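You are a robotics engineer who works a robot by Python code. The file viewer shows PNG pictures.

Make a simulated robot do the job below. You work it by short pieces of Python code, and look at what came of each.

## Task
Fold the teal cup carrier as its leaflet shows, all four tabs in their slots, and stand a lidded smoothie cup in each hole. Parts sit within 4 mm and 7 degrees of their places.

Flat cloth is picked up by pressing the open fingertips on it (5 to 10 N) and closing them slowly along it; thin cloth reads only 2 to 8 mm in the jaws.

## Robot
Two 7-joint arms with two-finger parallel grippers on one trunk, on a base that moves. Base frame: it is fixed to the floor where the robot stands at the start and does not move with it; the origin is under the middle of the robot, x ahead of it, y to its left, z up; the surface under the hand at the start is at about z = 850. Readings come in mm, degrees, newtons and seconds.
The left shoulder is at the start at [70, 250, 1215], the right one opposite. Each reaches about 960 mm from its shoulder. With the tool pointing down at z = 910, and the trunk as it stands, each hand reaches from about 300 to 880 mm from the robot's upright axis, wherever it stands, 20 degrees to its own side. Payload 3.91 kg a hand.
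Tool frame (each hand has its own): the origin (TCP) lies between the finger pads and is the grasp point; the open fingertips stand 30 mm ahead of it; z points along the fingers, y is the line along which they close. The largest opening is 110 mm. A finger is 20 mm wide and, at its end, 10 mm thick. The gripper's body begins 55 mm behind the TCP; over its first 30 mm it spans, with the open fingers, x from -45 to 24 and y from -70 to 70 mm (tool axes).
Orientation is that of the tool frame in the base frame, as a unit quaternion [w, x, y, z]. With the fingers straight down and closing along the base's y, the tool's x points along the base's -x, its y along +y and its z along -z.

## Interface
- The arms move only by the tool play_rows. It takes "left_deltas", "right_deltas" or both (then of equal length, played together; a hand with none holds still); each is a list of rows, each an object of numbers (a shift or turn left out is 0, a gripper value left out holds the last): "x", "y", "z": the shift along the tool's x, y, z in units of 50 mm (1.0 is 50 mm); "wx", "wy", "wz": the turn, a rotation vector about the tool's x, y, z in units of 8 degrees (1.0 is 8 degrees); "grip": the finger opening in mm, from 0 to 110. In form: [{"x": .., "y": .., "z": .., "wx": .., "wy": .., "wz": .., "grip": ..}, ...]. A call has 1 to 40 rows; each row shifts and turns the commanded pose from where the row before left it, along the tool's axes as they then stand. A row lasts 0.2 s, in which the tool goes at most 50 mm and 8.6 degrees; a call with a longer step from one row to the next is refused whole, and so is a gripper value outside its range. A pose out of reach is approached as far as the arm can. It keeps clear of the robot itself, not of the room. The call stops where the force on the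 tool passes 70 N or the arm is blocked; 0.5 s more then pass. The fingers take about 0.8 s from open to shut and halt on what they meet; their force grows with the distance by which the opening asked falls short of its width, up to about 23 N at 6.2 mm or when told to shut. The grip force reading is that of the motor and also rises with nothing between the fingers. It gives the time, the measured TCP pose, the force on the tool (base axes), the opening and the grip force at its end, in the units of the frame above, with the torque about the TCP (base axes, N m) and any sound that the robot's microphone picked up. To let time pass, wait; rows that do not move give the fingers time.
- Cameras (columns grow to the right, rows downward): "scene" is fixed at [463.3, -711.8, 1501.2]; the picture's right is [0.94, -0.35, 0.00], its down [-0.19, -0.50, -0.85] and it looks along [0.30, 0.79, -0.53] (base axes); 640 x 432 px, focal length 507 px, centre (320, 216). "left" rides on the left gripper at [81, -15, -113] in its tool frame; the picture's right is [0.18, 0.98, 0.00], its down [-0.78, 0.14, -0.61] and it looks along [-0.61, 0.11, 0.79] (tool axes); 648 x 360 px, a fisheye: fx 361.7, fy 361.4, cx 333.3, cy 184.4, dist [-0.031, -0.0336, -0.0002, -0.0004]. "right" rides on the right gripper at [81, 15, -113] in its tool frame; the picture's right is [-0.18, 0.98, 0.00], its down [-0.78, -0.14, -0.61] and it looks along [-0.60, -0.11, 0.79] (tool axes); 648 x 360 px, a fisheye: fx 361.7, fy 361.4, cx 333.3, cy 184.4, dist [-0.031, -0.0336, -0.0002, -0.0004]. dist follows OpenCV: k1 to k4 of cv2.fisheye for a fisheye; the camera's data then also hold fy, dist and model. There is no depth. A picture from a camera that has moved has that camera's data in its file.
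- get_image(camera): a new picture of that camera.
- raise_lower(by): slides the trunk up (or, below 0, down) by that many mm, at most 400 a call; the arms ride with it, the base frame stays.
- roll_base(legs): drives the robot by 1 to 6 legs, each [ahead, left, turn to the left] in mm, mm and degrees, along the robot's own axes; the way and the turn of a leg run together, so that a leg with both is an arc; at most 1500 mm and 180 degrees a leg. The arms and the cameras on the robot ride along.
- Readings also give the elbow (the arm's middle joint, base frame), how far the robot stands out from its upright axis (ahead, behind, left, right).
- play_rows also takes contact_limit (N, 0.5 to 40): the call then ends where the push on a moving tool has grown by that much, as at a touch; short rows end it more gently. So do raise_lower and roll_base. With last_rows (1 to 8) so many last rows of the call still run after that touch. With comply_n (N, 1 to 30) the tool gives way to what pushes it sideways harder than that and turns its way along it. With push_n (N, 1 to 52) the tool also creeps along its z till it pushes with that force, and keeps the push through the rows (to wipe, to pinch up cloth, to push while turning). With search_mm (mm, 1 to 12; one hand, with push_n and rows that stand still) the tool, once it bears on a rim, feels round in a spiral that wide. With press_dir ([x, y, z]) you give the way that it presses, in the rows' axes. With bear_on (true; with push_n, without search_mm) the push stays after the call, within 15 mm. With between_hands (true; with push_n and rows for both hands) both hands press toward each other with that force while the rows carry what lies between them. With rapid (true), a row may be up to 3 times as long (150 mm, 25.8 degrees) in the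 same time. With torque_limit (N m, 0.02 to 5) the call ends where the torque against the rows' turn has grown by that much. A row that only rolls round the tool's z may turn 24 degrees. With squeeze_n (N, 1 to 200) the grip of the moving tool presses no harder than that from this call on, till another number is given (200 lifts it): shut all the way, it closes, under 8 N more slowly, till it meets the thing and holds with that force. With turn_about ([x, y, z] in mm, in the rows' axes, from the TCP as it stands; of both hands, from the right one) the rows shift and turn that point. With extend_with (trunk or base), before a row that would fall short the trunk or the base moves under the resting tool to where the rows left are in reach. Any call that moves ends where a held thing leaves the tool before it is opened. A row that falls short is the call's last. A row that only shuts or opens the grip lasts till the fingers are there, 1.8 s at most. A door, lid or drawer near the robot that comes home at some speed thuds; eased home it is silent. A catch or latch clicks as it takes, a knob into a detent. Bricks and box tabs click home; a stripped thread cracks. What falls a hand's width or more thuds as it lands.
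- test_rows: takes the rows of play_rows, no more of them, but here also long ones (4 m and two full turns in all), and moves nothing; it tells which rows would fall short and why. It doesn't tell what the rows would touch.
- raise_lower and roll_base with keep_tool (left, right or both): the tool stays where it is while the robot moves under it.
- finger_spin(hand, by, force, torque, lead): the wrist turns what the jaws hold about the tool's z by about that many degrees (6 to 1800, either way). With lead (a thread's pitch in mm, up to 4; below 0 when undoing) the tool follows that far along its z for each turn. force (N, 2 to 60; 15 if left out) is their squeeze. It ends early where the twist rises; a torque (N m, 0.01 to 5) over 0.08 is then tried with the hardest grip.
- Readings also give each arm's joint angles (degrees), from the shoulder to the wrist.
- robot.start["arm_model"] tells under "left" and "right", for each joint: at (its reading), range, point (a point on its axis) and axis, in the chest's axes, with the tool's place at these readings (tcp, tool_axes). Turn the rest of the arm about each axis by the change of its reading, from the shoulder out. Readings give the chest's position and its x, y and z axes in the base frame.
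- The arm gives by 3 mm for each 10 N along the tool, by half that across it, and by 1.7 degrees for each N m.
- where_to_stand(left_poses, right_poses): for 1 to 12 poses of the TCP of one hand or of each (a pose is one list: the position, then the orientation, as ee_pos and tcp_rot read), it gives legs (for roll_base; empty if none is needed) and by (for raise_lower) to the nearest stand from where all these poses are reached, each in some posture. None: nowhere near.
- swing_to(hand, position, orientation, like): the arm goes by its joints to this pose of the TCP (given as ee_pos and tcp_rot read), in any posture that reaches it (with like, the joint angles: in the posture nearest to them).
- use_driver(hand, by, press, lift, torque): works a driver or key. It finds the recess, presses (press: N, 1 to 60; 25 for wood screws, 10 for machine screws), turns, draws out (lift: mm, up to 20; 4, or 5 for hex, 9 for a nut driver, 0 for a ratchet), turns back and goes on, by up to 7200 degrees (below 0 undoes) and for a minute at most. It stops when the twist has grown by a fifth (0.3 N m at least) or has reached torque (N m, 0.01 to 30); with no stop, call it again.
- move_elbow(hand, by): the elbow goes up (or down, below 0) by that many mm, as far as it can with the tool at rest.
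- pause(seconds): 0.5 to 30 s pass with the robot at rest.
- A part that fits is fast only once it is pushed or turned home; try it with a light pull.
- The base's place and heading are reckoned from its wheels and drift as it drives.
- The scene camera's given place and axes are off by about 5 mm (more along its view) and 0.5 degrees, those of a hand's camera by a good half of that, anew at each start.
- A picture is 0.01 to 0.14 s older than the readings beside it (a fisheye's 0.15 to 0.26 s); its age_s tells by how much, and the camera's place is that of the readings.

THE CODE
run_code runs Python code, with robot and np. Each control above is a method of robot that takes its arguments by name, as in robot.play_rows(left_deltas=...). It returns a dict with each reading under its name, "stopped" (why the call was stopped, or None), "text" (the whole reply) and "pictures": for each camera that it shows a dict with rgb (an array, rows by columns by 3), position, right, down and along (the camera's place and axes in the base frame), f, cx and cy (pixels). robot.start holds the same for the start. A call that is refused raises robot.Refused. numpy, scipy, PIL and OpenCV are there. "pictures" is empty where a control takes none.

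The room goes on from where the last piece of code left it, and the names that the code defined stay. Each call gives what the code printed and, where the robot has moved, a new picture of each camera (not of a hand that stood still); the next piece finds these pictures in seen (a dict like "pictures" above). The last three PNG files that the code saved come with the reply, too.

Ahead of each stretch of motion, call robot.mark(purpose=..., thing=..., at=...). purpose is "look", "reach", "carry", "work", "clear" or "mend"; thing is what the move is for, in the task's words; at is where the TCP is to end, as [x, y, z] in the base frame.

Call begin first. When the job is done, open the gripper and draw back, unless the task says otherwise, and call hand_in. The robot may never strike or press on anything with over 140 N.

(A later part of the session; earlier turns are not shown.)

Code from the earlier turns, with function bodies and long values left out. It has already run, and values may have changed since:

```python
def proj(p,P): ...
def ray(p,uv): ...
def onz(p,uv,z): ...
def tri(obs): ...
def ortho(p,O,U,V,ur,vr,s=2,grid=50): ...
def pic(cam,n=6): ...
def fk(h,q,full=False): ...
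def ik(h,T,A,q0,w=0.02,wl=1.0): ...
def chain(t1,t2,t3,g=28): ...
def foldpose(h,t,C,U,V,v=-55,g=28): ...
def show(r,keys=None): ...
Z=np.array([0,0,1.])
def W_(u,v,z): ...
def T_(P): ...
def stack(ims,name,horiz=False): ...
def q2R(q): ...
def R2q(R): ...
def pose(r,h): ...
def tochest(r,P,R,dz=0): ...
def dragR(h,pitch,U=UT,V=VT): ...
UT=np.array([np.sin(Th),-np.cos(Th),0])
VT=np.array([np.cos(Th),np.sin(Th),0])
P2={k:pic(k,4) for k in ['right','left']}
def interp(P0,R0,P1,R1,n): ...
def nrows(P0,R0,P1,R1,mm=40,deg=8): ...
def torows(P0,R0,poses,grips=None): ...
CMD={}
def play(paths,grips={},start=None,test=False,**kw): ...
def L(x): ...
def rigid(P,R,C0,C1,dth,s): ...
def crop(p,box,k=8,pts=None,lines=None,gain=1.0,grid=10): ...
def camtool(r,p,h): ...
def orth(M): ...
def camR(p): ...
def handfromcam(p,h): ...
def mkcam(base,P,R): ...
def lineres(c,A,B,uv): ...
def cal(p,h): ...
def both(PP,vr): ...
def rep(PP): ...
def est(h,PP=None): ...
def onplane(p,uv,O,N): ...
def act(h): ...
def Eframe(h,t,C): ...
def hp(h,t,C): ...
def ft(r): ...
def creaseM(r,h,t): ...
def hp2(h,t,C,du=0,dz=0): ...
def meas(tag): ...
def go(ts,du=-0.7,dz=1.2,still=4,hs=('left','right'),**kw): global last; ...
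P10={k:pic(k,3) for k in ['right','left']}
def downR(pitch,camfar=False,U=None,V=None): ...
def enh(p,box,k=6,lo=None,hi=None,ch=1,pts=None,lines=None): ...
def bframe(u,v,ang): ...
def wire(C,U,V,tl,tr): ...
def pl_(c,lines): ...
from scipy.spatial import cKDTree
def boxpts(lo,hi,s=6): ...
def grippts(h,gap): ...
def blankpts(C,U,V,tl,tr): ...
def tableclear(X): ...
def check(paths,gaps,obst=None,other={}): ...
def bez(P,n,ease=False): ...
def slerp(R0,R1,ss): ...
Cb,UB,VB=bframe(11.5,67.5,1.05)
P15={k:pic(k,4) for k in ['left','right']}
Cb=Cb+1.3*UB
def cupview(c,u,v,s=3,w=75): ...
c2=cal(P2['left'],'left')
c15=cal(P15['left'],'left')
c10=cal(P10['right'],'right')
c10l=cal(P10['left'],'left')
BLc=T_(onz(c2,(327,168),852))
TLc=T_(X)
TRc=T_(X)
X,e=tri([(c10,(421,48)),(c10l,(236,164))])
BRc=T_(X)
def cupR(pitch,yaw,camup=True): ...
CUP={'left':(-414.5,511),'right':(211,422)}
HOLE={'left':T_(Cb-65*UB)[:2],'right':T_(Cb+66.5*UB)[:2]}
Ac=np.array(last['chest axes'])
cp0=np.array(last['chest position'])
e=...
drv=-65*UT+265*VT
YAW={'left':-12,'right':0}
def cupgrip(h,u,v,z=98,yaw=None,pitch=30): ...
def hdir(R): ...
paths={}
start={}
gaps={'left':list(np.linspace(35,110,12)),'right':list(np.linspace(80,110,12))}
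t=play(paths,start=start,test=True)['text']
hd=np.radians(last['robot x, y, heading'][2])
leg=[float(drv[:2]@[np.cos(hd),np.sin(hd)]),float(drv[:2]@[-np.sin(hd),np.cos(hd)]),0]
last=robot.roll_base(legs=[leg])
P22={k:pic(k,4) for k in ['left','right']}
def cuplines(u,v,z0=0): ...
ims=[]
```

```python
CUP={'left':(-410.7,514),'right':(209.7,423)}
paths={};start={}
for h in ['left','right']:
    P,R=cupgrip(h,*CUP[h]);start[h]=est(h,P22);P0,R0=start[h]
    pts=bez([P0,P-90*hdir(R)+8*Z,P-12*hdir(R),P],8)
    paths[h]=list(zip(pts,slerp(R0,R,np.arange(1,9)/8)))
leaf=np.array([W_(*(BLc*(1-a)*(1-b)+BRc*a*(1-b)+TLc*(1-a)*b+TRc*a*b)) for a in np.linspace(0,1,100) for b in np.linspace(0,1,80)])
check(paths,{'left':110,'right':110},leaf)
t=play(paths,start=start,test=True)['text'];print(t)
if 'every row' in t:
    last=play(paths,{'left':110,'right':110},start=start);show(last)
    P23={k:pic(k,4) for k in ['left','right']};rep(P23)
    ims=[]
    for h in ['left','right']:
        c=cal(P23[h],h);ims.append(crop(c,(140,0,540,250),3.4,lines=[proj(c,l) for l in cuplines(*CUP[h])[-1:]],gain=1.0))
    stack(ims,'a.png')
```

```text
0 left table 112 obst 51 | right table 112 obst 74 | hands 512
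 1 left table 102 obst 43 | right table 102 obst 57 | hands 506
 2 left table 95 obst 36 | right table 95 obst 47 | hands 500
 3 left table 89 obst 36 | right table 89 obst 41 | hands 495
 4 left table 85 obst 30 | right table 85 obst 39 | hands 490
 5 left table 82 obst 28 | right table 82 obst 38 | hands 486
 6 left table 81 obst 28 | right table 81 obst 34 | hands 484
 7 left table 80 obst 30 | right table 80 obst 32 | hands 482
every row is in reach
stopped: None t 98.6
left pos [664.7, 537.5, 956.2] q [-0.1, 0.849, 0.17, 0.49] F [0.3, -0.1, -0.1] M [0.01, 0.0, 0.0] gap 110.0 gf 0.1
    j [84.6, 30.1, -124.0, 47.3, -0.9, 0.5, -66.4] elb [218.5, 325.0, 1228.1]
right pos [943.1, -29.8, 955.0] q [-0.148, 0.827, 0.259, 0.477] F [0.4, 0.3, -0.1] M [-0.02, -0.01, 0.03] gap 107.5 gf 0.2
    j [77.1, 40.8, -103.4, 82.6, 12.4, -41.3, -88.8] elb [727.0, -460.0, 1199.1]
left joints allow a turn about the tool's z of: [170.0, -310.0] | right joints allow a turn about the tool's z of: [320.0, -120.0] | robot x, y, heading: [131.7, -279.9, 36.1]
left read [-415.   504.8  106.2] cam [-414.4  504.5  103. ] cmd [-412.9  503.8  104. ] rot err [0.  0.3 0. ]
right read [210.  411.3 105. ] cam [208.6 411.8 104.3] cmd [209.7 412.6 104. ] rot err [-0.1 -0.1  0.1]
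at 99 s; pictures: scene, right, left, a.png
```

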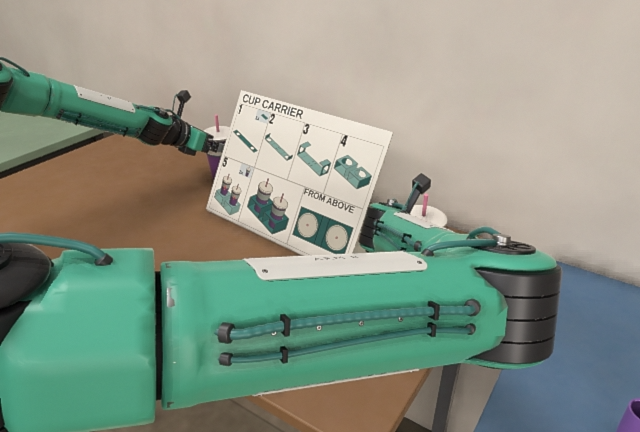

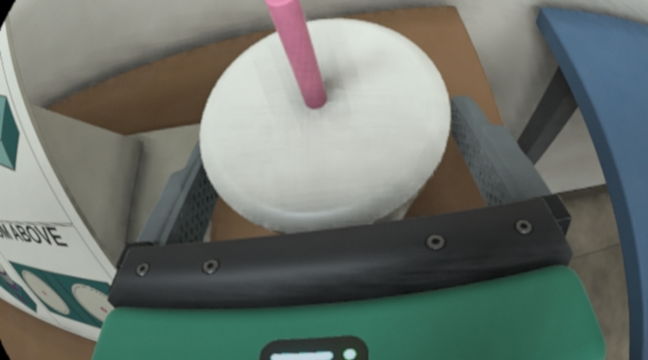

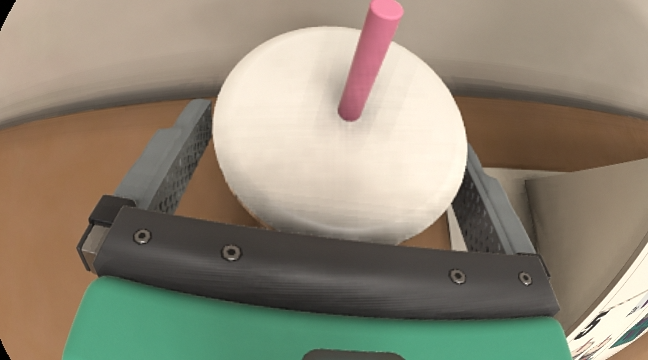

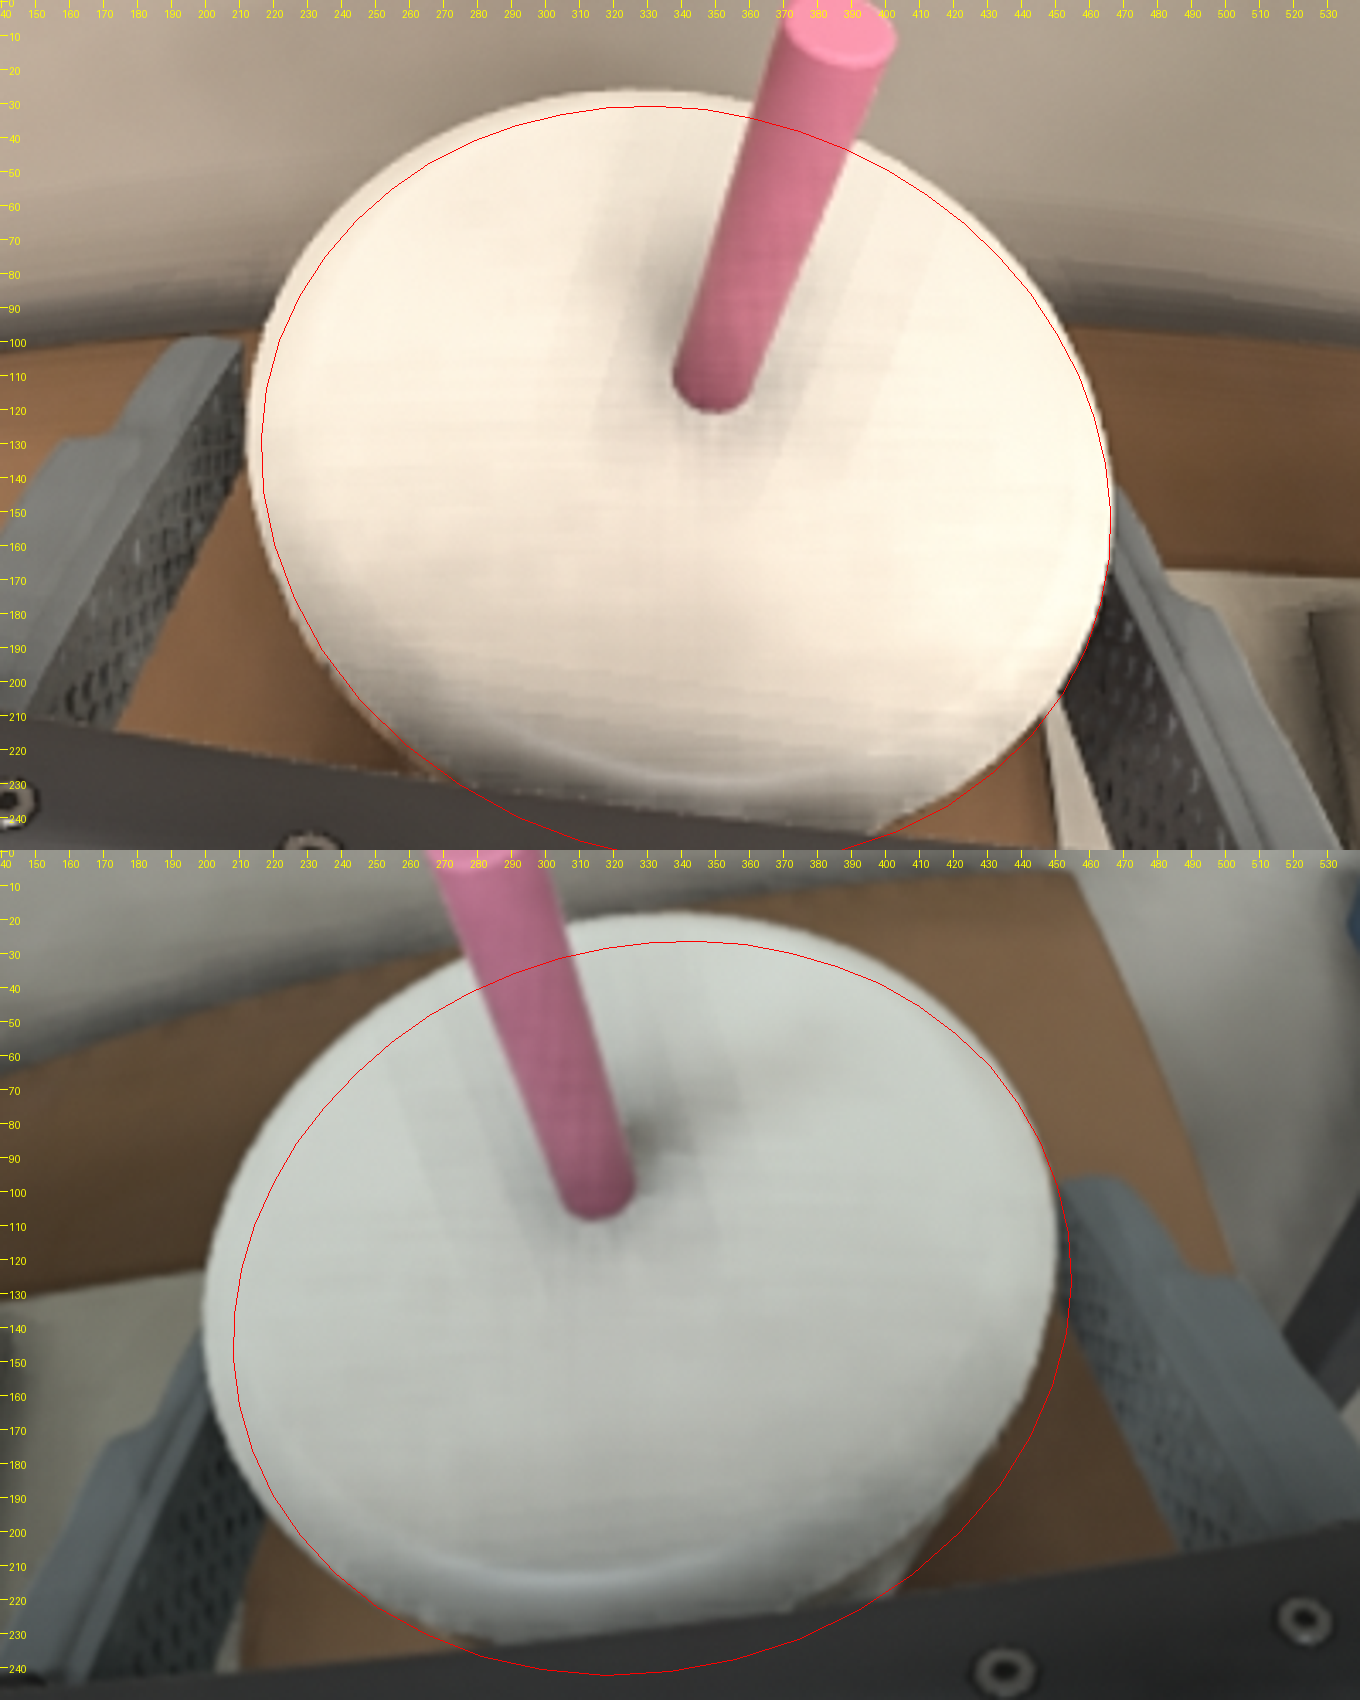

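```python
last=robot.play_rows(left_deltas=[{'grip':0}],right_deltas=[{'grip':0}],squeeze_n=13)
show(last);ft(last)
P24={k:pic(k,3) for k in ['left','right']};rep(P24)
GR={h:handfromcam(P24[h],h) for h in P24}
if min(last['left_finger_gap'],last['right_finger_gap'])>70 and max(last['left_finger_gap'],last['right_finger_gap'])<88:
    robot.mark(purpose='carry',thing='smoothie cups',at=L(cupgrip('right',*HOLE['right'],z=101)[0]))
    paths={h:[(CMD[h][0]+d*Z-b*hdir(CMD[h][1]),CMD[h][1]) for d,b in ((3,0),(10,1),(20,4))]+[(CMD[h][0]+20*Z-4*hdir(CMD[h][1]),CMD[h][1])]*2 for h in ['left','right']}
    last=play(paths,start=dict(CMD));show(last);ft(last)
```

```text
stopped: None t 100.2
left pos [665.1, 537.8, 956.3] q [-0.097, 0.849, 0.171, 0.49] F [1.9, -1.2, 0.5] M [0.02, 0.0, -0.02] gap 82.9 gf 11.5
    j [84.4, 30.0, -123.5, 46.8, -1.0, 1.2, -66.4] elb [216.6, 325.4, 1225.5]
right pos [943.1, -29.7, 954.9] q [-0.151, 0.826, 0.259, 0.477] F [-0.6, 0.1, 0.5] M [0.03, -0.03, -0.01] gap 82.0 gf 11.4
    j [77.0, 40.8, -103.3, 82.5, 12.3, -41.0, -88.7] elb [727.0, -460.0, 1199.1]
left joints allow a turn about the tool's z of: [170.0, -310.0] | right joints allow a turn about the tool's z of: [320.0, -120.0] | robot x, y, heading: [131.7, -279.9, 36.1]
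left F(uvz) [2.1 0.8 0.5] M [ 0.  0. -0.] gap 82.9
right F(uvz) [-0.4 -0.4  0.5] M [ 0.  0. -0.] gap 82.0
left read [-415.   505.3  106.3] cam [-413.5  505.1  104.6] cmd [-412.9  503.8  104. ] rot err [-0.1 -0.2 -0.2]
right read [209.9 411.3 104.9] cam [208.9 410.8 103.3] cmd [209.7 412.6 104. ] rot err [-0.2 -0.1  0.1]
stopped: None t 102.0
left pos [659.1, 535.2, 973.2] q [-0.099, 0.849, 0.169, 0.49] F [0.5, -0.7, -4.9] M [-0.01, 0.05, 0.02] gap 82.9 gf 11.1
    j [88.3, 31.8, -127.0, 52.0, -0.4, -0.8, -65.0] elb [209.2, 333.8, 1253.8]
right pos [941.0, -31.9, 973.9] q [-0.15, 0.828, 0.259, 0.475] F [0.3, 1.0, -4.1] M [-0.06, 0.07, 0.01] gap 81.9 gf 11.8
    j [79.2, 42.0, -103.4, 85.2, 14.8, -42.4, -90.5] elb [727.8, -467.8, 1210.9]
left joints allow a turn about the tool's z of: [270.0, -360.0] | right joints allow a turn about the tool's z of: [330.0, -120.0] | robot x, y, heading: [131.7, -279.9, 36.1]
left F(uvz) [ 0.9 -0.  -4.9] M [-0.  0.  0.] gap 82.9
right F(uvz) [-0.6  0.8 -4.1] M [-0.1 -0.   0. ] gap 81.9
at 102 s; pictures: scene, right, left
```

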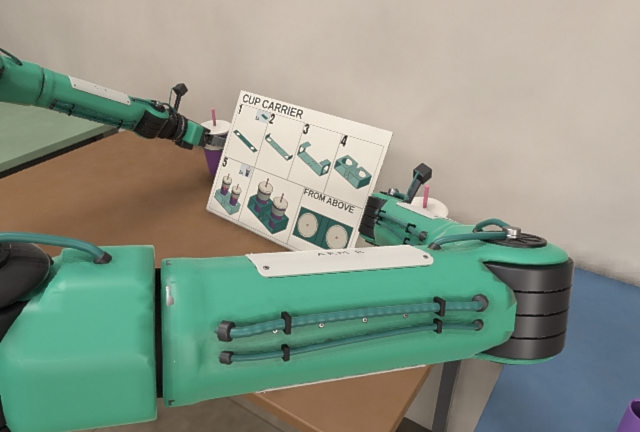

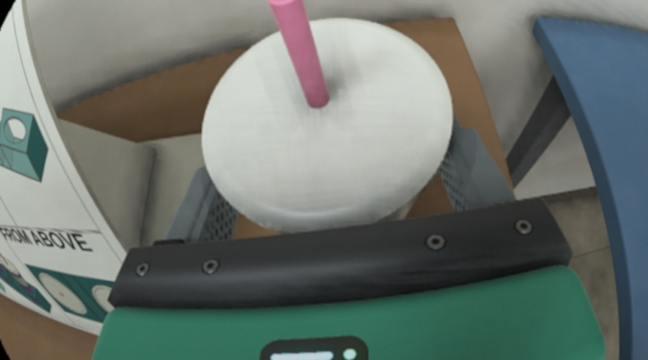

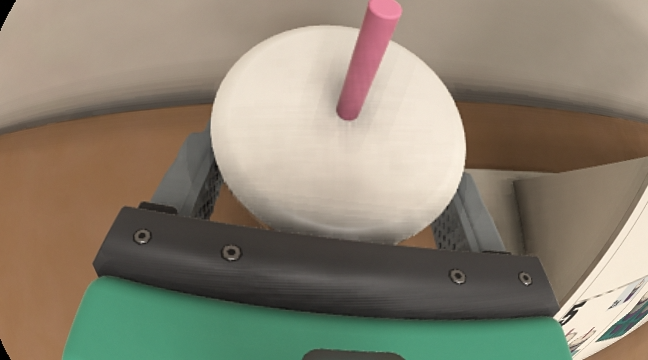

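```python
def bezs(P,ss):
    P=np.array(P,float);out=[]
    for s in ss:
        Q=P.copy()
        while len(Q)>1:Q=Q[:-1]*(1-s)+Q[1:]*s
        out.append(Q[0])
    return out
def ease(n,k=.75):s=np.arange(1,n+1)/n;return k*s*s*(3-2*s)+(1-k)*s
def cuppts(P,R):
    c=P+12*R[:,2];o=[]
    for z in np.linspace(0,130,14):
        r=28.5+13.5*z/122+(2 if z>120 else 0)
        for t in np.linspace(0,6.28,40):o.append(c+(z-98)*Z+r*np.array([np.cos(t),np.sin(t),0]))
    return np.array(o)
HOLE={'left':T_(Cb-65*UB)[:2]+[0,3],'right':T_(Cb+66*UB)[:2]+[0,3]}
n=17;ss=ease(n)
Pl,Rl=CMD['left'];Pr,Rr=CMD['right']
Pl1,Rl1=cupgrip('left',-185,125,z=98+76,yaw=-22);Pr1,Rr1=cupgrip('right',*HOLE['right'],z=98+74,yaw=0)
paths={'left':list(zip(bezs([Pl,Pl-220*hdir(Rl)+45*Z,Pl1-170*UT+30*VT,Pl1],ss),slerp(Rl,Rl1,ss))),
       'right':list(zip(bezs([Pr,Pr-130*VT+50*Z+5*UT,Pr1+70*UT+70*VT+5*Z,Pr1],ss),slerp(Rr,Rr1,ss)))}
ob=np.vstack([leaf,blankpts(Cb,UB,VB,(90,90,90),(90,90,90))]);tr=cKDTree(ob)
check(paths,{'left':83,'right':82},ob)
for h in paths:print(h,[int(tr.query(cuppts(*p))[0].min()) for p in paths[h]],max(np.linalg.norm(a[0]-b[0]) for a,b in zip(paths[h],paths[h][1:])))
print(play(paths,start=dict(CMD),test=True)['text'])
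```

```text
0 left table 103 obst 38 | right table 104 obst 52 | hands 501
 1 left table 108 obst 46 | right table 109 obst 52 | hands 503
 2 left table 114 obst 44 | right table 115 obst 53 | hands 505
 3 left table 120 obst 47 | right table 122 obst 57 | hands 504
 4 left table 126 obst 61 | right table 129 obst 65 | hands 498
 5 left table 132 obst 88 | right table 135 obst 82 | hands 486
 6 left table 138 obst 118 | right table 141 obst 105 | hands 468
 7 left table 143 obst 147 | right table 146 obst 104 | hands 443
 8 left table 147 obst 174 | right table 150 obst 102 | hands 412
 9 left table 150 obst 188 | right table 153 obst 105 | hands 376
10 left table 153 obst 194 | right table 154 obst 103 | hands 337
11 left table 154 obst 167 | right table 155 obst 97 | hands 296
12 left table 155 obst 144 | right table 156 obst 96 | hands 256
13 left table 156 obst 125 | right table 155 obst 96 | hands 220
14 left table 156 obst 112 | right table 155 obst 95 | hands 188
15 left table 156 obst 104 | right table 155 obst 95 | hands 164
16 left table 156 obst 101 | right table 154 obst 95 | hands 149
left [64, 58, 56, 62, 65, 68, 79, 95, 115, 136, 155, 162, 132, 105, 82, 64, 53] 38.783734778879555
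right [63, 63, 65, 71, 75, 79, 87, 94, 63, 33, 14, 15, 15, 15, 15, 14, 14] 32.66032337820464
every row is in reach
at 102 s; pictures: scene
```

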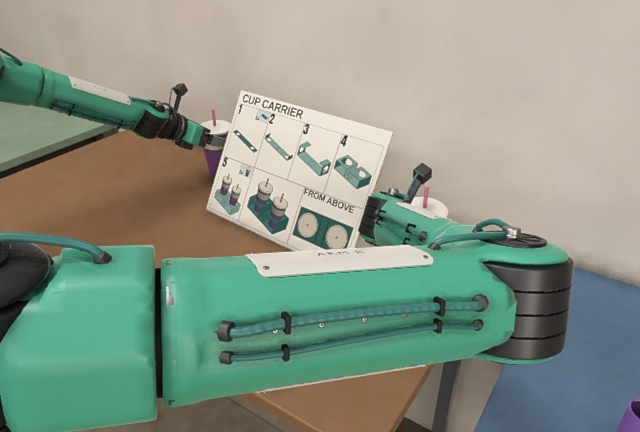

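```python
paths['right']=[(p+10*np.sin(np.pi*s)*Z,r) for (p,r),s in zip(paths['right'],ss)]
last=play(paths,start=dict(CMD));show(last);ft(last)
P25={k:pic(k,5) for k in ['left','right']};rep(P25)
cl=cal(P25['left'],'left');cr=cal(P25['right'],'right')
stack([ortho(c,Cb+59.7*Z,UB,VB,(-160,160),(-90,90),s=4,grid=10) for c in (cl,cr)],'a.png')
```

```text
stopped: None t 106.5
left pos [471.9, 132.3, 1028.4] q [-0.054, 0.861, 0.095, 0.496] F [0.7, -0.2, -4.9] M [-0.07, 0.05, 0.02] gap 82.9 gf 11.4
    j [88.6, 49.3, -118.5, 135.5, 1.5, -61.2, -83.1] elb [92.6, 362.6, 1252.8]
right pos [580.2, -120.1, 1029.2] q [-0.15, 0.828, 0.259, 0.475] F [-0.2, 0.4, -5.2] M [-0.02, 0.03, 0.01] gap 81.9 gf 11.2
    j [71.6, 39.9, -106.0, 142.4, 1.3, -101.9, -76.9] elb [722.5, -458.9, 1166.0]
left joints allow a turn about the tool's z of: [110.0, -360.0] | right joints allow a turn about the tool's z of: [310.0, -140.0] | robot x, y, heading: [131.7, -279.9, 36.1]
left F(uvz) [ 0.6  0.5 -4.9] M [-0.1 -0.   0. ] gap 82.9
right F(uvz) [-0.4  0.1 -5.2] M [-0.  0.  0.] gap 81.9
left read [-191.3  115.8  178.4] cam [-190.5  116.3  179.5] cmd [-188.9  115.4  180. ] rot err [-0.1  0.1  0.1]
right read [ 78.   61.4 179.2] cam [ 77.4  62.6 178.5] cmd [ 78.8  61.3 178. ] rot err [-0.2  0.1  0.1]
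at 107 s; pictures: scene, right, left, a.png
```

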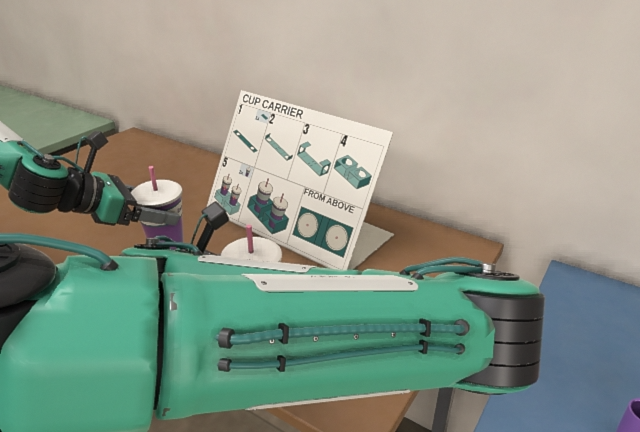

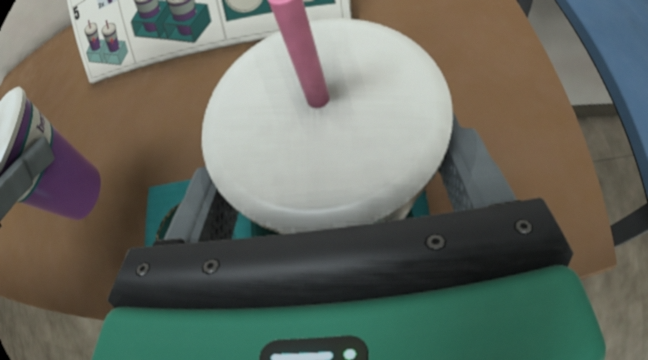

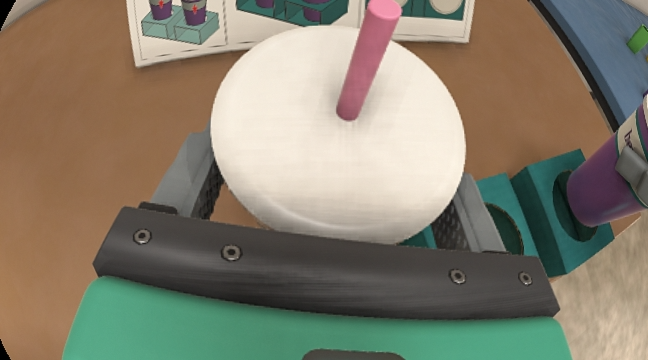

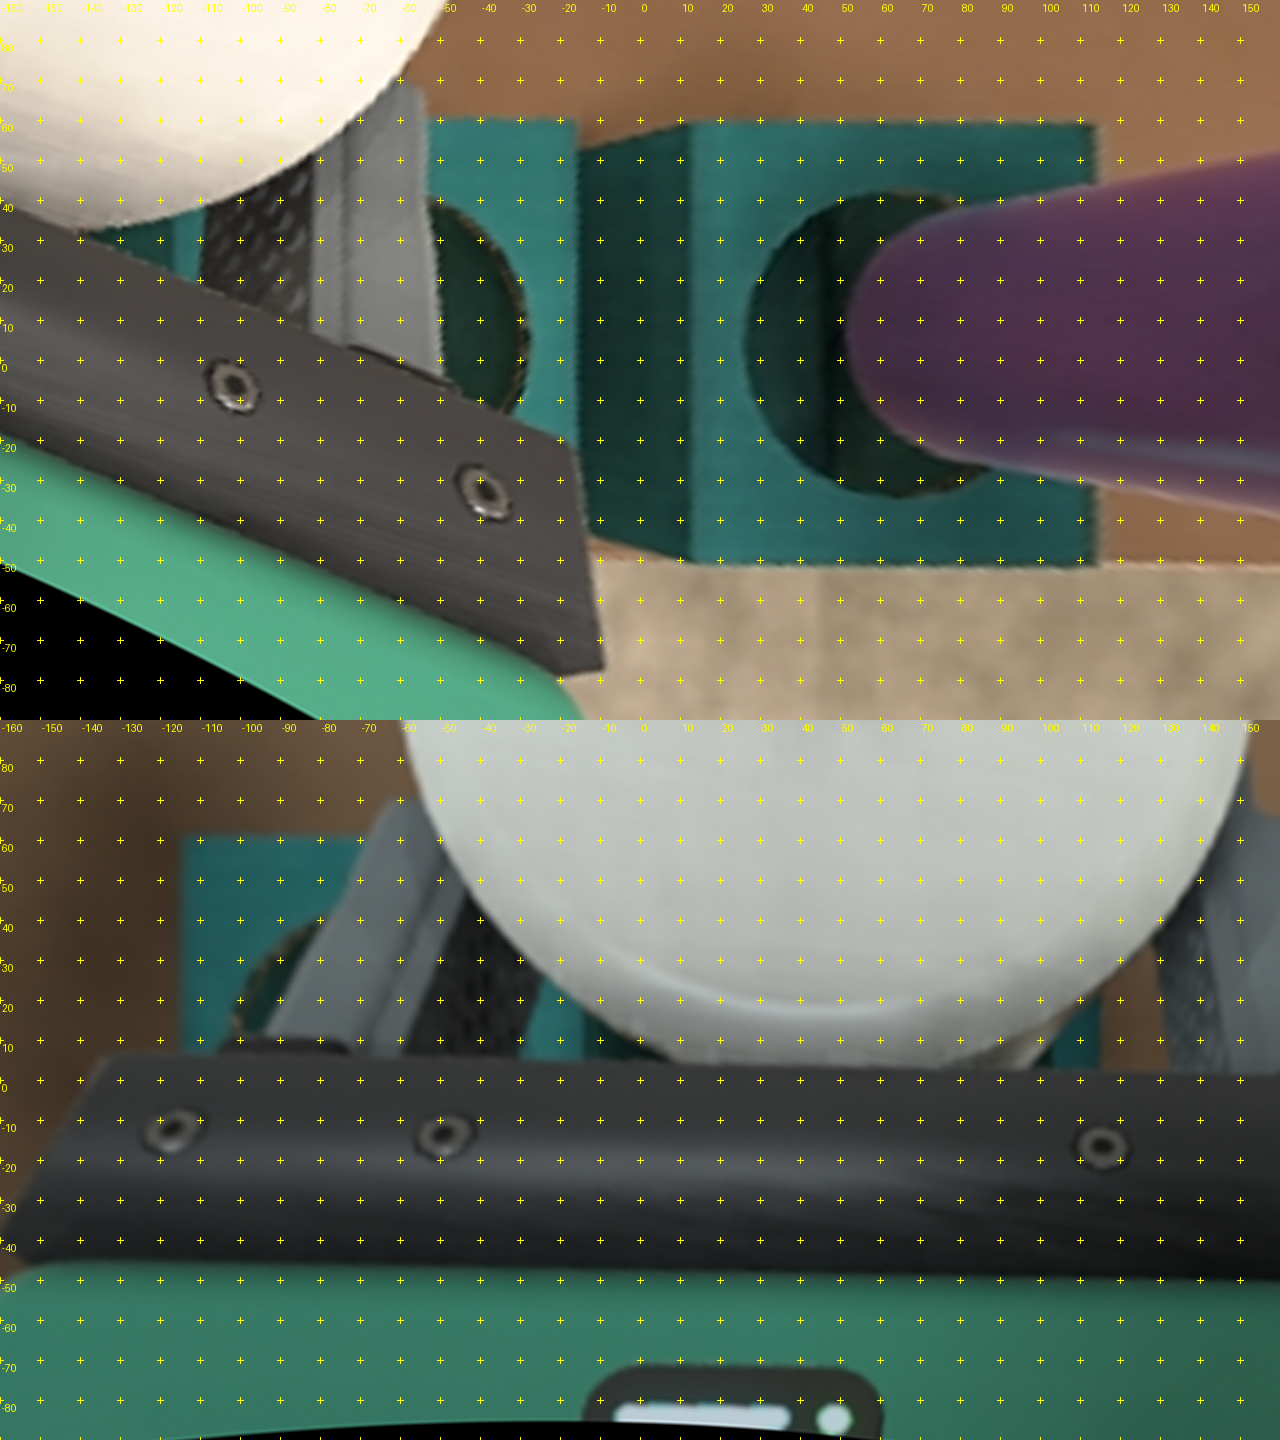

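```python
P,R=CMD['right'];P=P-0.2*UB-1.9*VB
ps=[(P-d*Z,R) for d in (3,10,22,36,49,58,62)]+[(P-62*Z,R)]*2
last=play({'right':ps},start=dict(CMD));show(last);ft(last)
P26={k:pic(k,5) for k in ['left','right']};rep(P26)
cl=cal(P26['left'],'left');cr=cal(P26['right'],'right')
stack([ortho(c,Cb+59.7*Z,UB,VB,(-160,160),(-90,90),s=4,grid=10) for c in (cl,cr)],'a.png')
```

```text
stopped: None t 108.4
left pos [472.5, 130.2, 1029.1] q [-0.054, 0.861, 0.095, 0.496] F [0.2, -0.4, -4.8] M [0.02, 0.04, -0.02] gap 82.9 gf 11.9
    j [88.7, 49.2, -118.4, 135.6, 1.7, -61.3, -83.1] elb [92.6, 362.6, 1252.8]
right pos [579.6, -121.9, 965.9] q [-0.15, 0.828, 0.259, 0.475] F [0.5, -0.2, -4.9] M [-0.04, 0.03, 0.0] gap 81.9 gf 11.4
    j [66.8, 39.4, -111.9, 136.8, -7.0, -98.3, -73.4] elb [709.9, -461.9, 1143.0]
right joints allow a turn about the tool's z of: [340.0, -140.0] | robot x, y, heading: [131.7, -279.9, 36.1]
left F(uvz) [ 0.4 -0.1 -4.8] M [-0.  0. -0.] gap 82.9
right F(uvz) [ 0.5  0.3 -4.9] M [-0. -0.  0.] gap 81.9
left read [-189.2  115.1  179.1] cam [-188.3  115.   178.7] cmd [-188.9  115.4  180. ] rot err [-0.2  0.2  0.1]
right read [ 79.1  59.9 115.9] cam [ 77.9  60.7 117.3] cmd [ 78.6  59.4 116. ] rot err [-0.2  0.1  0.1]
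at 108 s; pictures: scene, right, a.png
```

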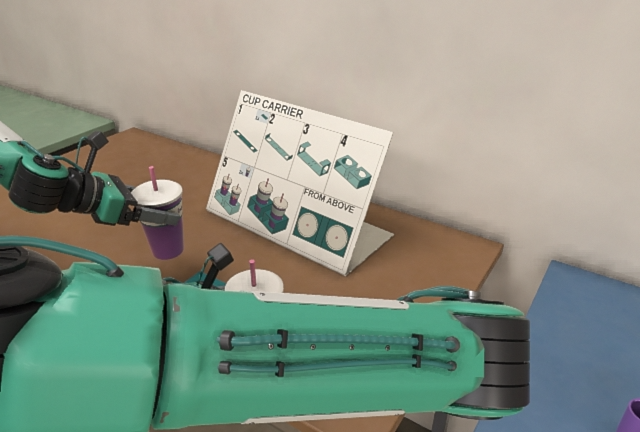

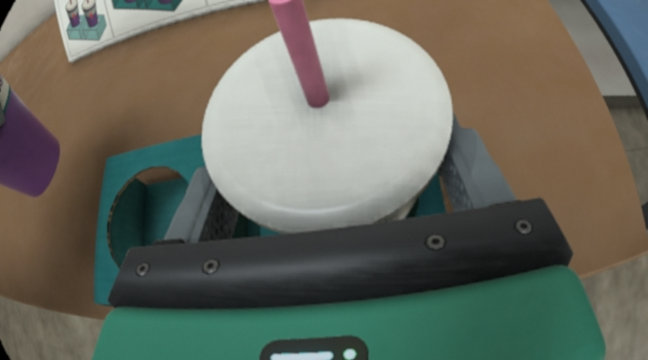

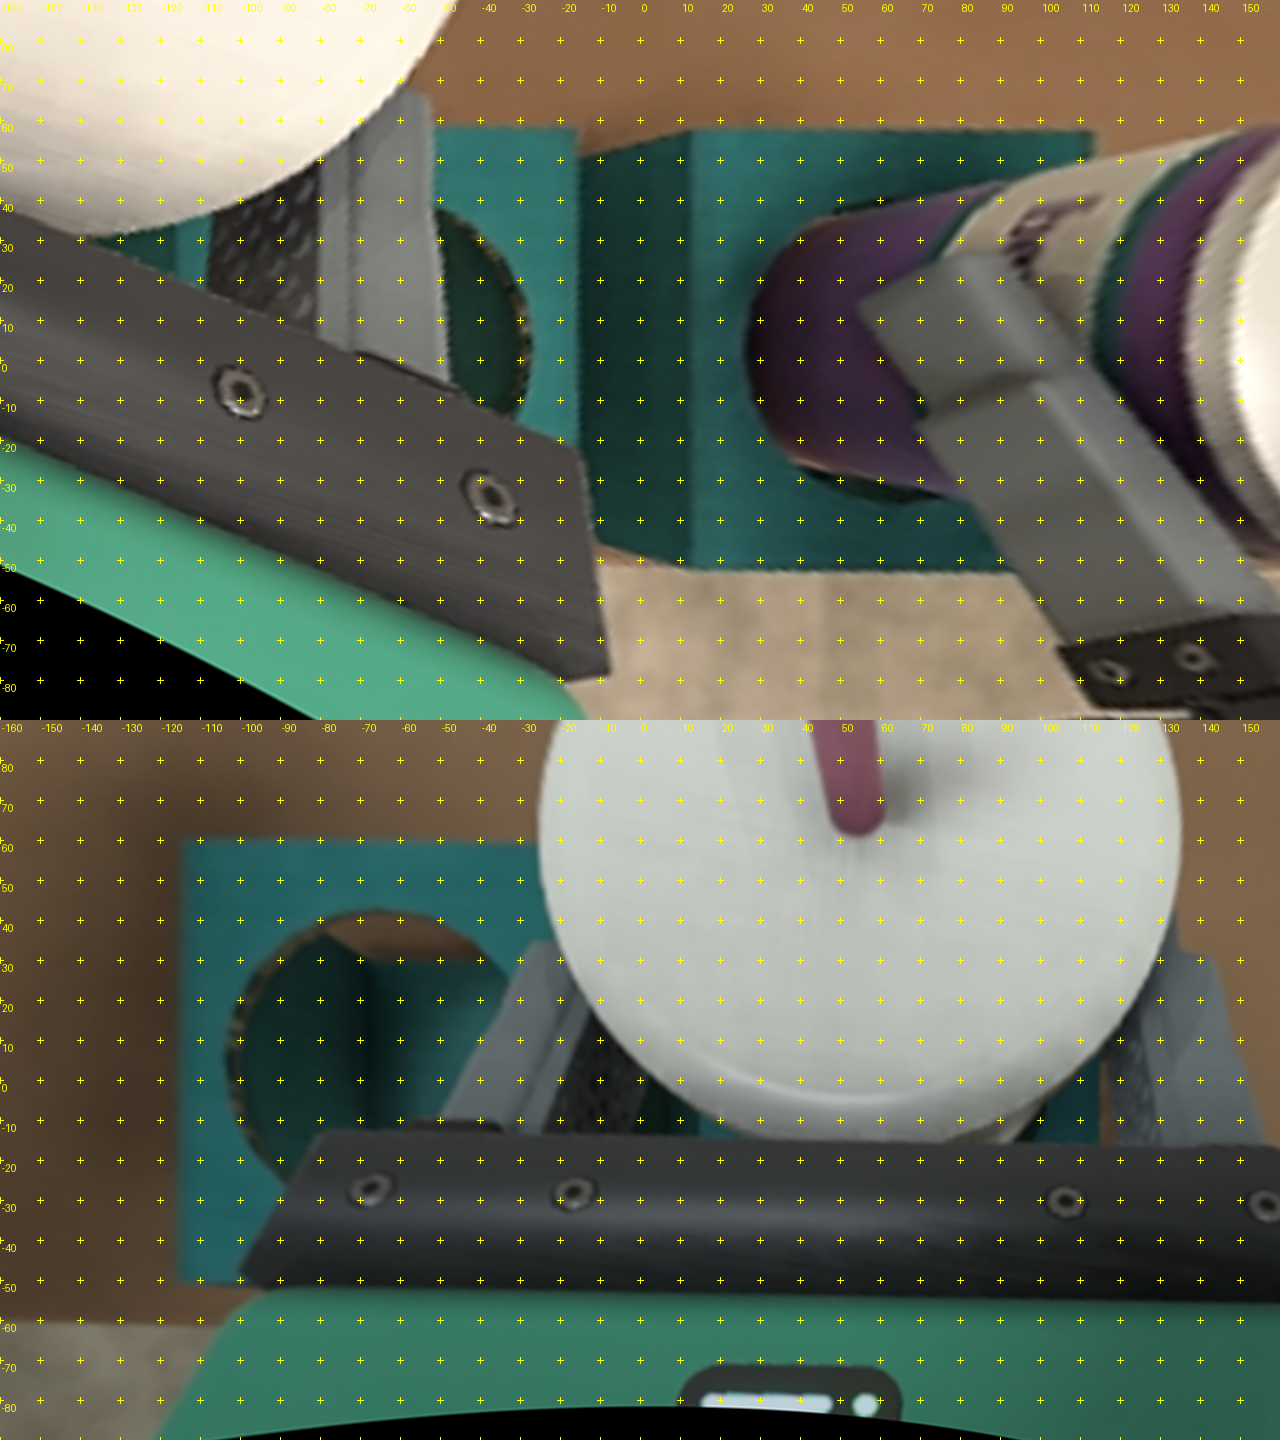

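```python
P,R=CMD['right'];P=P-0.9*VB
ps=[(P-d*Z,R) for d in (4,7,8.5,9.5,10.3,11,11.7,12.4)]
last=play({'right':ps},start=dict(CMD),contact_limit=4);show(last);ft(last)
print(T_(act('right')[0]))
```

```text
stopped: stopped in row 7 (right hand): the force on the tool changed by as much as was asked; the commanded pose now lies on the row's line, as far along as the tool got t 110.4
left pos [472.6, 130.2, 1029.0] q [-0.054, 0.861, 0.095, 0.496] F [-1.0, -0.6, -5.1] M [0.02, 0.02, 0.01] gap 82.9 gf 11.5
    j [88.7, 49.2, -118.4, 135.6, 1.7, -61.3, -83.1] elb [95.1, 363.6, 1256.8]
right pos [578.3, -122.2, 958.2] q [-0.15, 0.828, 0.259, 0.475] F [0.4, -0.3, -4.2] M [-0.03, 0.05, -0.02] gap 81.9 gf 11.8
    j [65.9, 39.1, -112.4, 135.9, -8.1, -97.9, -73.0] elb [707.8, -462.3, 1132.4]
right joints allow a turn about the tool's z of: [340.0, -130.0] | robot x, y, heading: [131.7, -279.9, 36.1] | stopped in row 7 (right hand): the force on the tool changed by as much as was asked; the commanded pose now lies on the row's line, as far along as the tool got
left F(uvz) [-0.1 -1.2 -5.1] M [-0.  0.  0.] gap 82.9
right F(uvz) [ 0.5  0.1 -4.2] M [-0.1  0.  -0. ] gap 81.9
[ 77.6  58.6 106.1]
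at 110 s; pictures: scene, right
```

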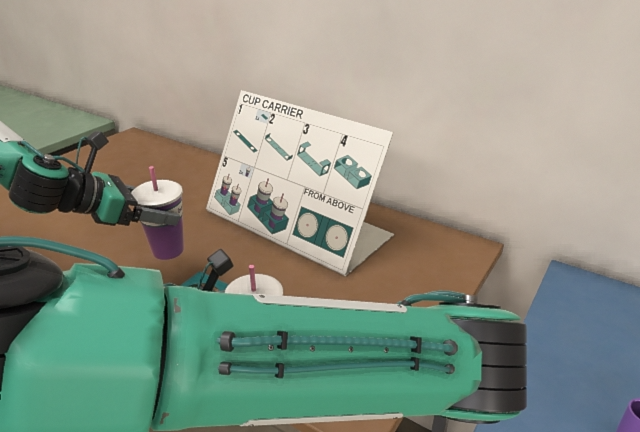

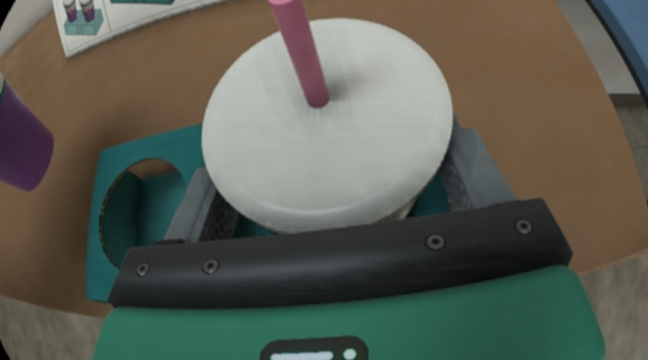

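```python
print(T_(last['chest position']))
Pa,Ra=act('right')
cupc=Pa+12*Ra[:,2]
def cupfull(c):
    o=list(cuppts(c,np.zeros((3,3))))
    for z in np.linspace(132,180,12):
        for t in np.linspace(0,6.28,8):o.append(c+(z-98)*Z+4*np.array([np.cos(t),np.sin(t),0]))
    for r in (10,20,30,38):
        for t in np.linspace(0,6.28,30):o.append(c+(132-98)*Z+r*np.array([np.cos(t),np.sin(t),0]))
    return np.array(o)
Cb2=Cb-0.8*UB+4.8*VB
ob=np.vstack([blankpts(Cb2,UB,VB,(90,90,90),(90,90,90)),cupfull(cupc)])
n=12;ss=ease(n,.6)
P0=Pa-1.2*Z
for name,ctrl,Re,rs in [
  ('up',[P0,P0+70*Z-25*VT,P0+125*Z-25*VT+20*UT,P0+125*Z-10*VT+150*UT],cupR(55,0),ss),
  ('yaw',[P0,P0+30*Z-75*VT+8*UT,P0+55*Z-85*VT+70*UT,P0+70*Z-30*VT+190*UT],cupR(45,25),ss)]:
    ps=list(zip(bezs(ctrl,ss),slerp(Ra,Re,rs)))
    print(name);check({'right':ps},{'right':110},ob)
    print(play({'right':ps},start={'right':(Pa,Ra)},test=True)['text'])
    if name=='up':psU=ps
    else:psY=ps
```

```text
[ -49.  -392.3  422.1]
up
 0 right table 90 obst 13 | 
 1 right table 103 obst 10 | 
 2 right table 118 obst 8 | 
 3 right table 135 obst 6 | 
 4 right table 151 obst 18 | 
 5 right table 166 obst 25 | 
 6 right table 178 obst 12 | 
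 7 right table 188 obst 13 | 
 8 right table 195 obst 26 | 
 9 right table 198 obst 47 | 
10 right table 199 obst 68 | 
11 right table 200 obst 79 | 
right hand would fall short: row 5, 6, 7, 8, 9, 10, 11, 12 (row 5: joint 4 at its end (1 is at the shoulder); short by 16.0 mm and 2.0 degrees; the last pose is in reach with the trunk moved by 100.0 mm; with extend_with the robot looks for a place from which the rows are in reach)
yaw
 0 right table 85 obst 14 | 
 1 right table 90 obst 12 | 
 2 right table 96 obst 10 | 
 3 right table 104 obst 11 | 
 4 right table 111 obst 11 | 
 5 right table 118 obst 13 | 
 6 right table 125 obst 20 | 
 7 right table 132 obst 29 | 
 8 right table 137 obst 42 | 
 9 right table 141 obst 58 | 
10 right table 145 obst 74 | 
11 right table 147 obst 86 | 
right hand would fall short: row 4, 5, 6, 7, 8, 9, 10, 11, 12 (row 4: joint 4 at its end (1 is at the shoulder); short by 11.0 mm and 1.0 degrees; another posture of the arm reaches the last pose; with extend_with the robot looks for a place from which the rows are in reach)
at 110 s; pictures: scene
```

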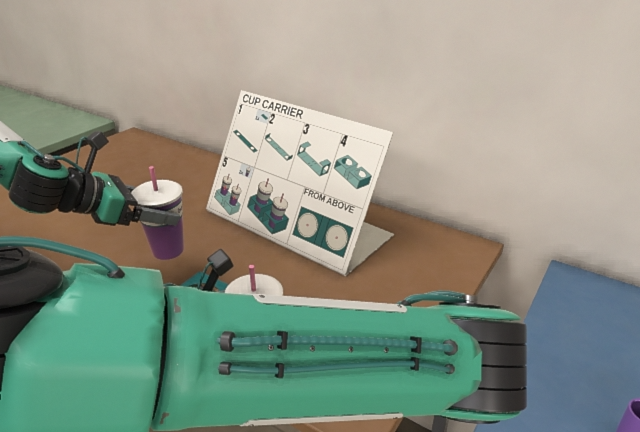

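```python
ps=[]
for s in ease(11,.5):
    R=cupR(30,52*min(1,s*1.25));b=125*max(0,(s-.15)/.85)**1.4
    ps.append((cupc-1.2*Z-12*R[:,2]-b*hdir(R)+25*s*s*Z,R))
check({'right':ps},{'right':110},ob)
print(play({'right':ps},start={'right':(Pa,Ra)},test=True)['text'])
psR=ps
Ac=np.array(last['chest axes']);cp=np.array(last['chest position']);q=np.array(last['right_joint angles'])
for P,R in ps[::2]:
    q,e=ik('right',Ac@(P-cp),Ac@R,q,w=0.05);print(q,round(e,1),T_(P),T_(cp+Ac.T@fk('right',q,True)[2][3]))
hl=T_(Cb2-64.7*UB)
q=np.array(last['left_joint angles'])
for yaw in (-22,-10,-40):
  for z in (172,101):
    P,R=cupgrip('left',hl[0],hl[1],z=z,yaw=yaw)
    q,e=ik('left',Ac@(P-cp),Ac@R,q,w=0.05);print('left',yaw,z,q,round(e,1))
```

```text
0 right table 81 obst 12 | 
 1 right table 82 obst 12 | 
 2 right table 82 obst 15 | 
 3 right table 84 obst 15 | 
 4 right table 86 obst 16 | 
 5 right table 89 obst 20 | 
 6 right table 92 obst 29 | 
 7 right table 96 obst 41 | 
 8 right table 100 obst 52 | 
 9 right table 103 obst 64 | 
10 right table 106 obst 74 | 
every row is in reach
[  65.9   40.7 -112.9  135.5   -9.6  -93.1  -74.8] 0.0 [ 78.3  58.6 104.9] [441.6 -32.2 286.4]
[  68.3   46.8 -115.7  137.2  -13.5  -79.3  -79.1] 0.0 [ 81.4  54.7 106.1] [474.4 -52.9 307.7]
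[  71.    56.8 -119.6  139.5  -19.   -59.9  -84.6] 0.0 [ 96.2  35.2 109.7] [521.5 -97.9 336.6]
[  74.9   70.  -122.2  139.3  -22.5  -34.1  -91.4] 0.0 [127.7  16.  116. ] [ 567.8 -169.8  371.9]
[  79.3   80.1 -124.2  137.8  -20.6  -15.1  -98.9] 0.1 [163.2   2.1 123.5] [ 590.1 -232.3  395.1]
[  79.3   86.2 -124.3  139.2  -18.1  -10.7 -103.9] 0.1 [184.3 -14.4 129.8] [ 597.8 -273.7  402.9]
left -22 172 [  81.3   24.8 -112.   134.4    5.5  -84.4  -79.1] 0.0
left -22 101 [  74.    24.3 -116.9  128.2   -4.4  -81.5  -77. ] 0.0
left -10 172 [  76.1   19.7 -107.1  132.2    7.4  -99.2  -76.7] 0.0
left -10 101 [  70.    19.5 -113.1  126.1   -1.4  -95.2  -73.9] 0.0
left -40 172 [  85.6   33.3 -115.5  134.5    2.4  -59.7  -87.2] 0.1
left -40 101 [  76.2   32.7 -117.8  128.3   -8.3  -57.6  -85.8] 0.0
at 110 s; pictures: scene
```

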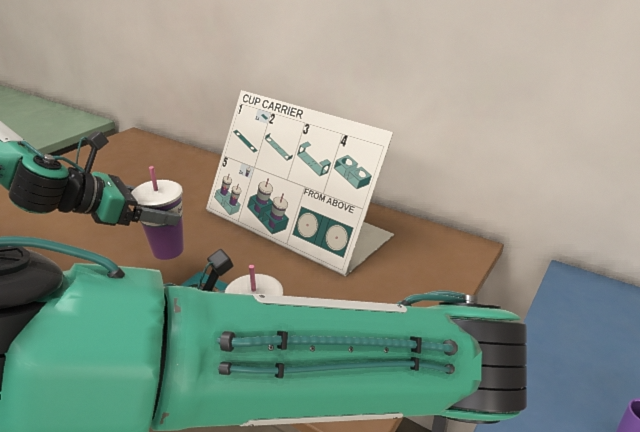

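```python
last=play({'right':[(Pa-1.1*Z,Ra)]*3},start={'right':(Pa,Ra)});ft(last)
ss=ease(12,.5);psR=[]
for s in ss:
    R=cupR(30-14*s**2,52*min(1,s*1.25));b=125*max(0,(s-.15)/.85)**1.4
    psR.append((cupc-1.1*Z-12*R[:,2]-b*hdir(R)+40*s*s*Z,R))
stL=act('left');Pl1,Rl1=cupgrip('left',hl[0],hl[1],z=98+75,yaw=-22)
sl=np.r_[0,0,ease(10)]
psL=[(stL[0]+(Pl1-stL[0])*s+4*np.sin(np.pi*s)*Z,r) for s,r in zip(sl,slerp(stL[1],Rl1,sl))]
paths={'left':psL,'right':psR};start={'left':stL,'right':CMD['right']}
check(paths,{'left':83,'right':110},ob)
t=play(paths,start=start,test=True)['text'];print(t)
if 'every row' in t and last['right_wrist_force'][2]>-2.5:
    robot.mark(purpose='clear',thing='right smoothie cup',at=L(psR[-1][0]))
    last=robot.play_rows(right_deltas=[{'grip':110}])
    print(last['stopped'],last['right_finger_gap'])
    robot.mark(purpose='carry',thing='left smoothie cup',at=L(cupgrip('left',hl[0],hl[1],z=101,yaw=-22)[0]))
    last=play(paths,start=start);show(last);ft(last)
    P27={k:pic(k,5) for k in ['left','right']};rep(P27)
    cl=cal(P27['left'],'left');cr=cal(P27['right'],'right')
    stack([ortho(c,Cb2+59.7*Z,UB,VB,(-160,160),(-90,90),s=4,grid=10) for c in (cl,cr)],'a.png')
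```

```text
left F(uvz) [ 0.6 -0.7 -4.5] M [-0.   0.1 -0. ] gap 82.9
right F(uvz) [ 0.5  0.6 -1.5] M [ 0.1 -0.  -0. ] gap 81.9
 0 left table 155 obst 99 | right table 81 obst 12 | hands 155
 1 left table 155 obst 99 | right table 82 obst 12 | hands 157
 2 left table 156 obst 98 | right table 83 obst 14 | hands 153
 3 left table 157 obst 97 | right table 85 obst 15 | hands 149
 4 left table 158 obst 98 | right table 88 obst 15 | hands 145
 5 left table 159 obst 99 | right table 92 obst 17 | hands 143
 6 left table 159 obst 99 | right table 97 obst 23 | hands 143
 7 left table 159 obst 87 | right table 102 obst 30 | hands 142
 8 left table 158 obst 70 | right table 106 obst 41 | hands 144
 9 left table 157 obst 57 | right table 109 obst 53 | hands 141
10 left table 156 obst 47 | right table 112 obst 65 | hands 140
11 left table 155 obst 41 | right table 114 obst 75 | hands 141
every row is in reach
None 110.1
stopped: None t 115.2
left pos [503.9, -8.8, 1030.1] q [-0.056, 0.861, 0.096, 0.496] F [0.2, 0.5, -5.5] M [0.0, 0.05, 0.0] gap 82.9 gf 11.9
    j [82.1, 24.6, -112.5, 135.0, 5.8, -84.9, -78.5] elb [251.9, 304.1, 1217.3]
right pos [575.9, -252.6, 993.4] q [-0.411, 0.579, 0.547, 0.442] F [0.5, 0.5, 0.0] M [-0.01, 0.0, -0.01] gap 110.1 gf 0.1
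    j [64.4, 87.4, -115.5, 136.9, -95.2, -18.8, -33.4] elb [592.3, -746.5, 1252.2]
left joints allow a turn about the tool's z of: [140.0, -270.0] | right joints allow a turn about the tool's z of: [200.0, -140.0] | robot x, y, heading: [131.7, -279.9, 36.1]
left F(uvz) [-0.3  0.5 -5.5] M [-0.  0.  0.] gap 82.9
right F(uvz) [-0.1  0.7  0. ] M [-0. -0. -0.] gap 110.1
left read [-57.   61.9 180.1] cam [-57.1  61.5 179.6] cmd [-56.7  61.5 179. ] rot err [-0.2  0.2  0.2]
right read [184.5 -17.5 143.4] cam [184.  -14.7 143.7] cmd [185.2 -15.1 142.2] rot err [ 0.5 -0.1 -0.4]
at 115 s; pictures: scene, right, left, a.png
```

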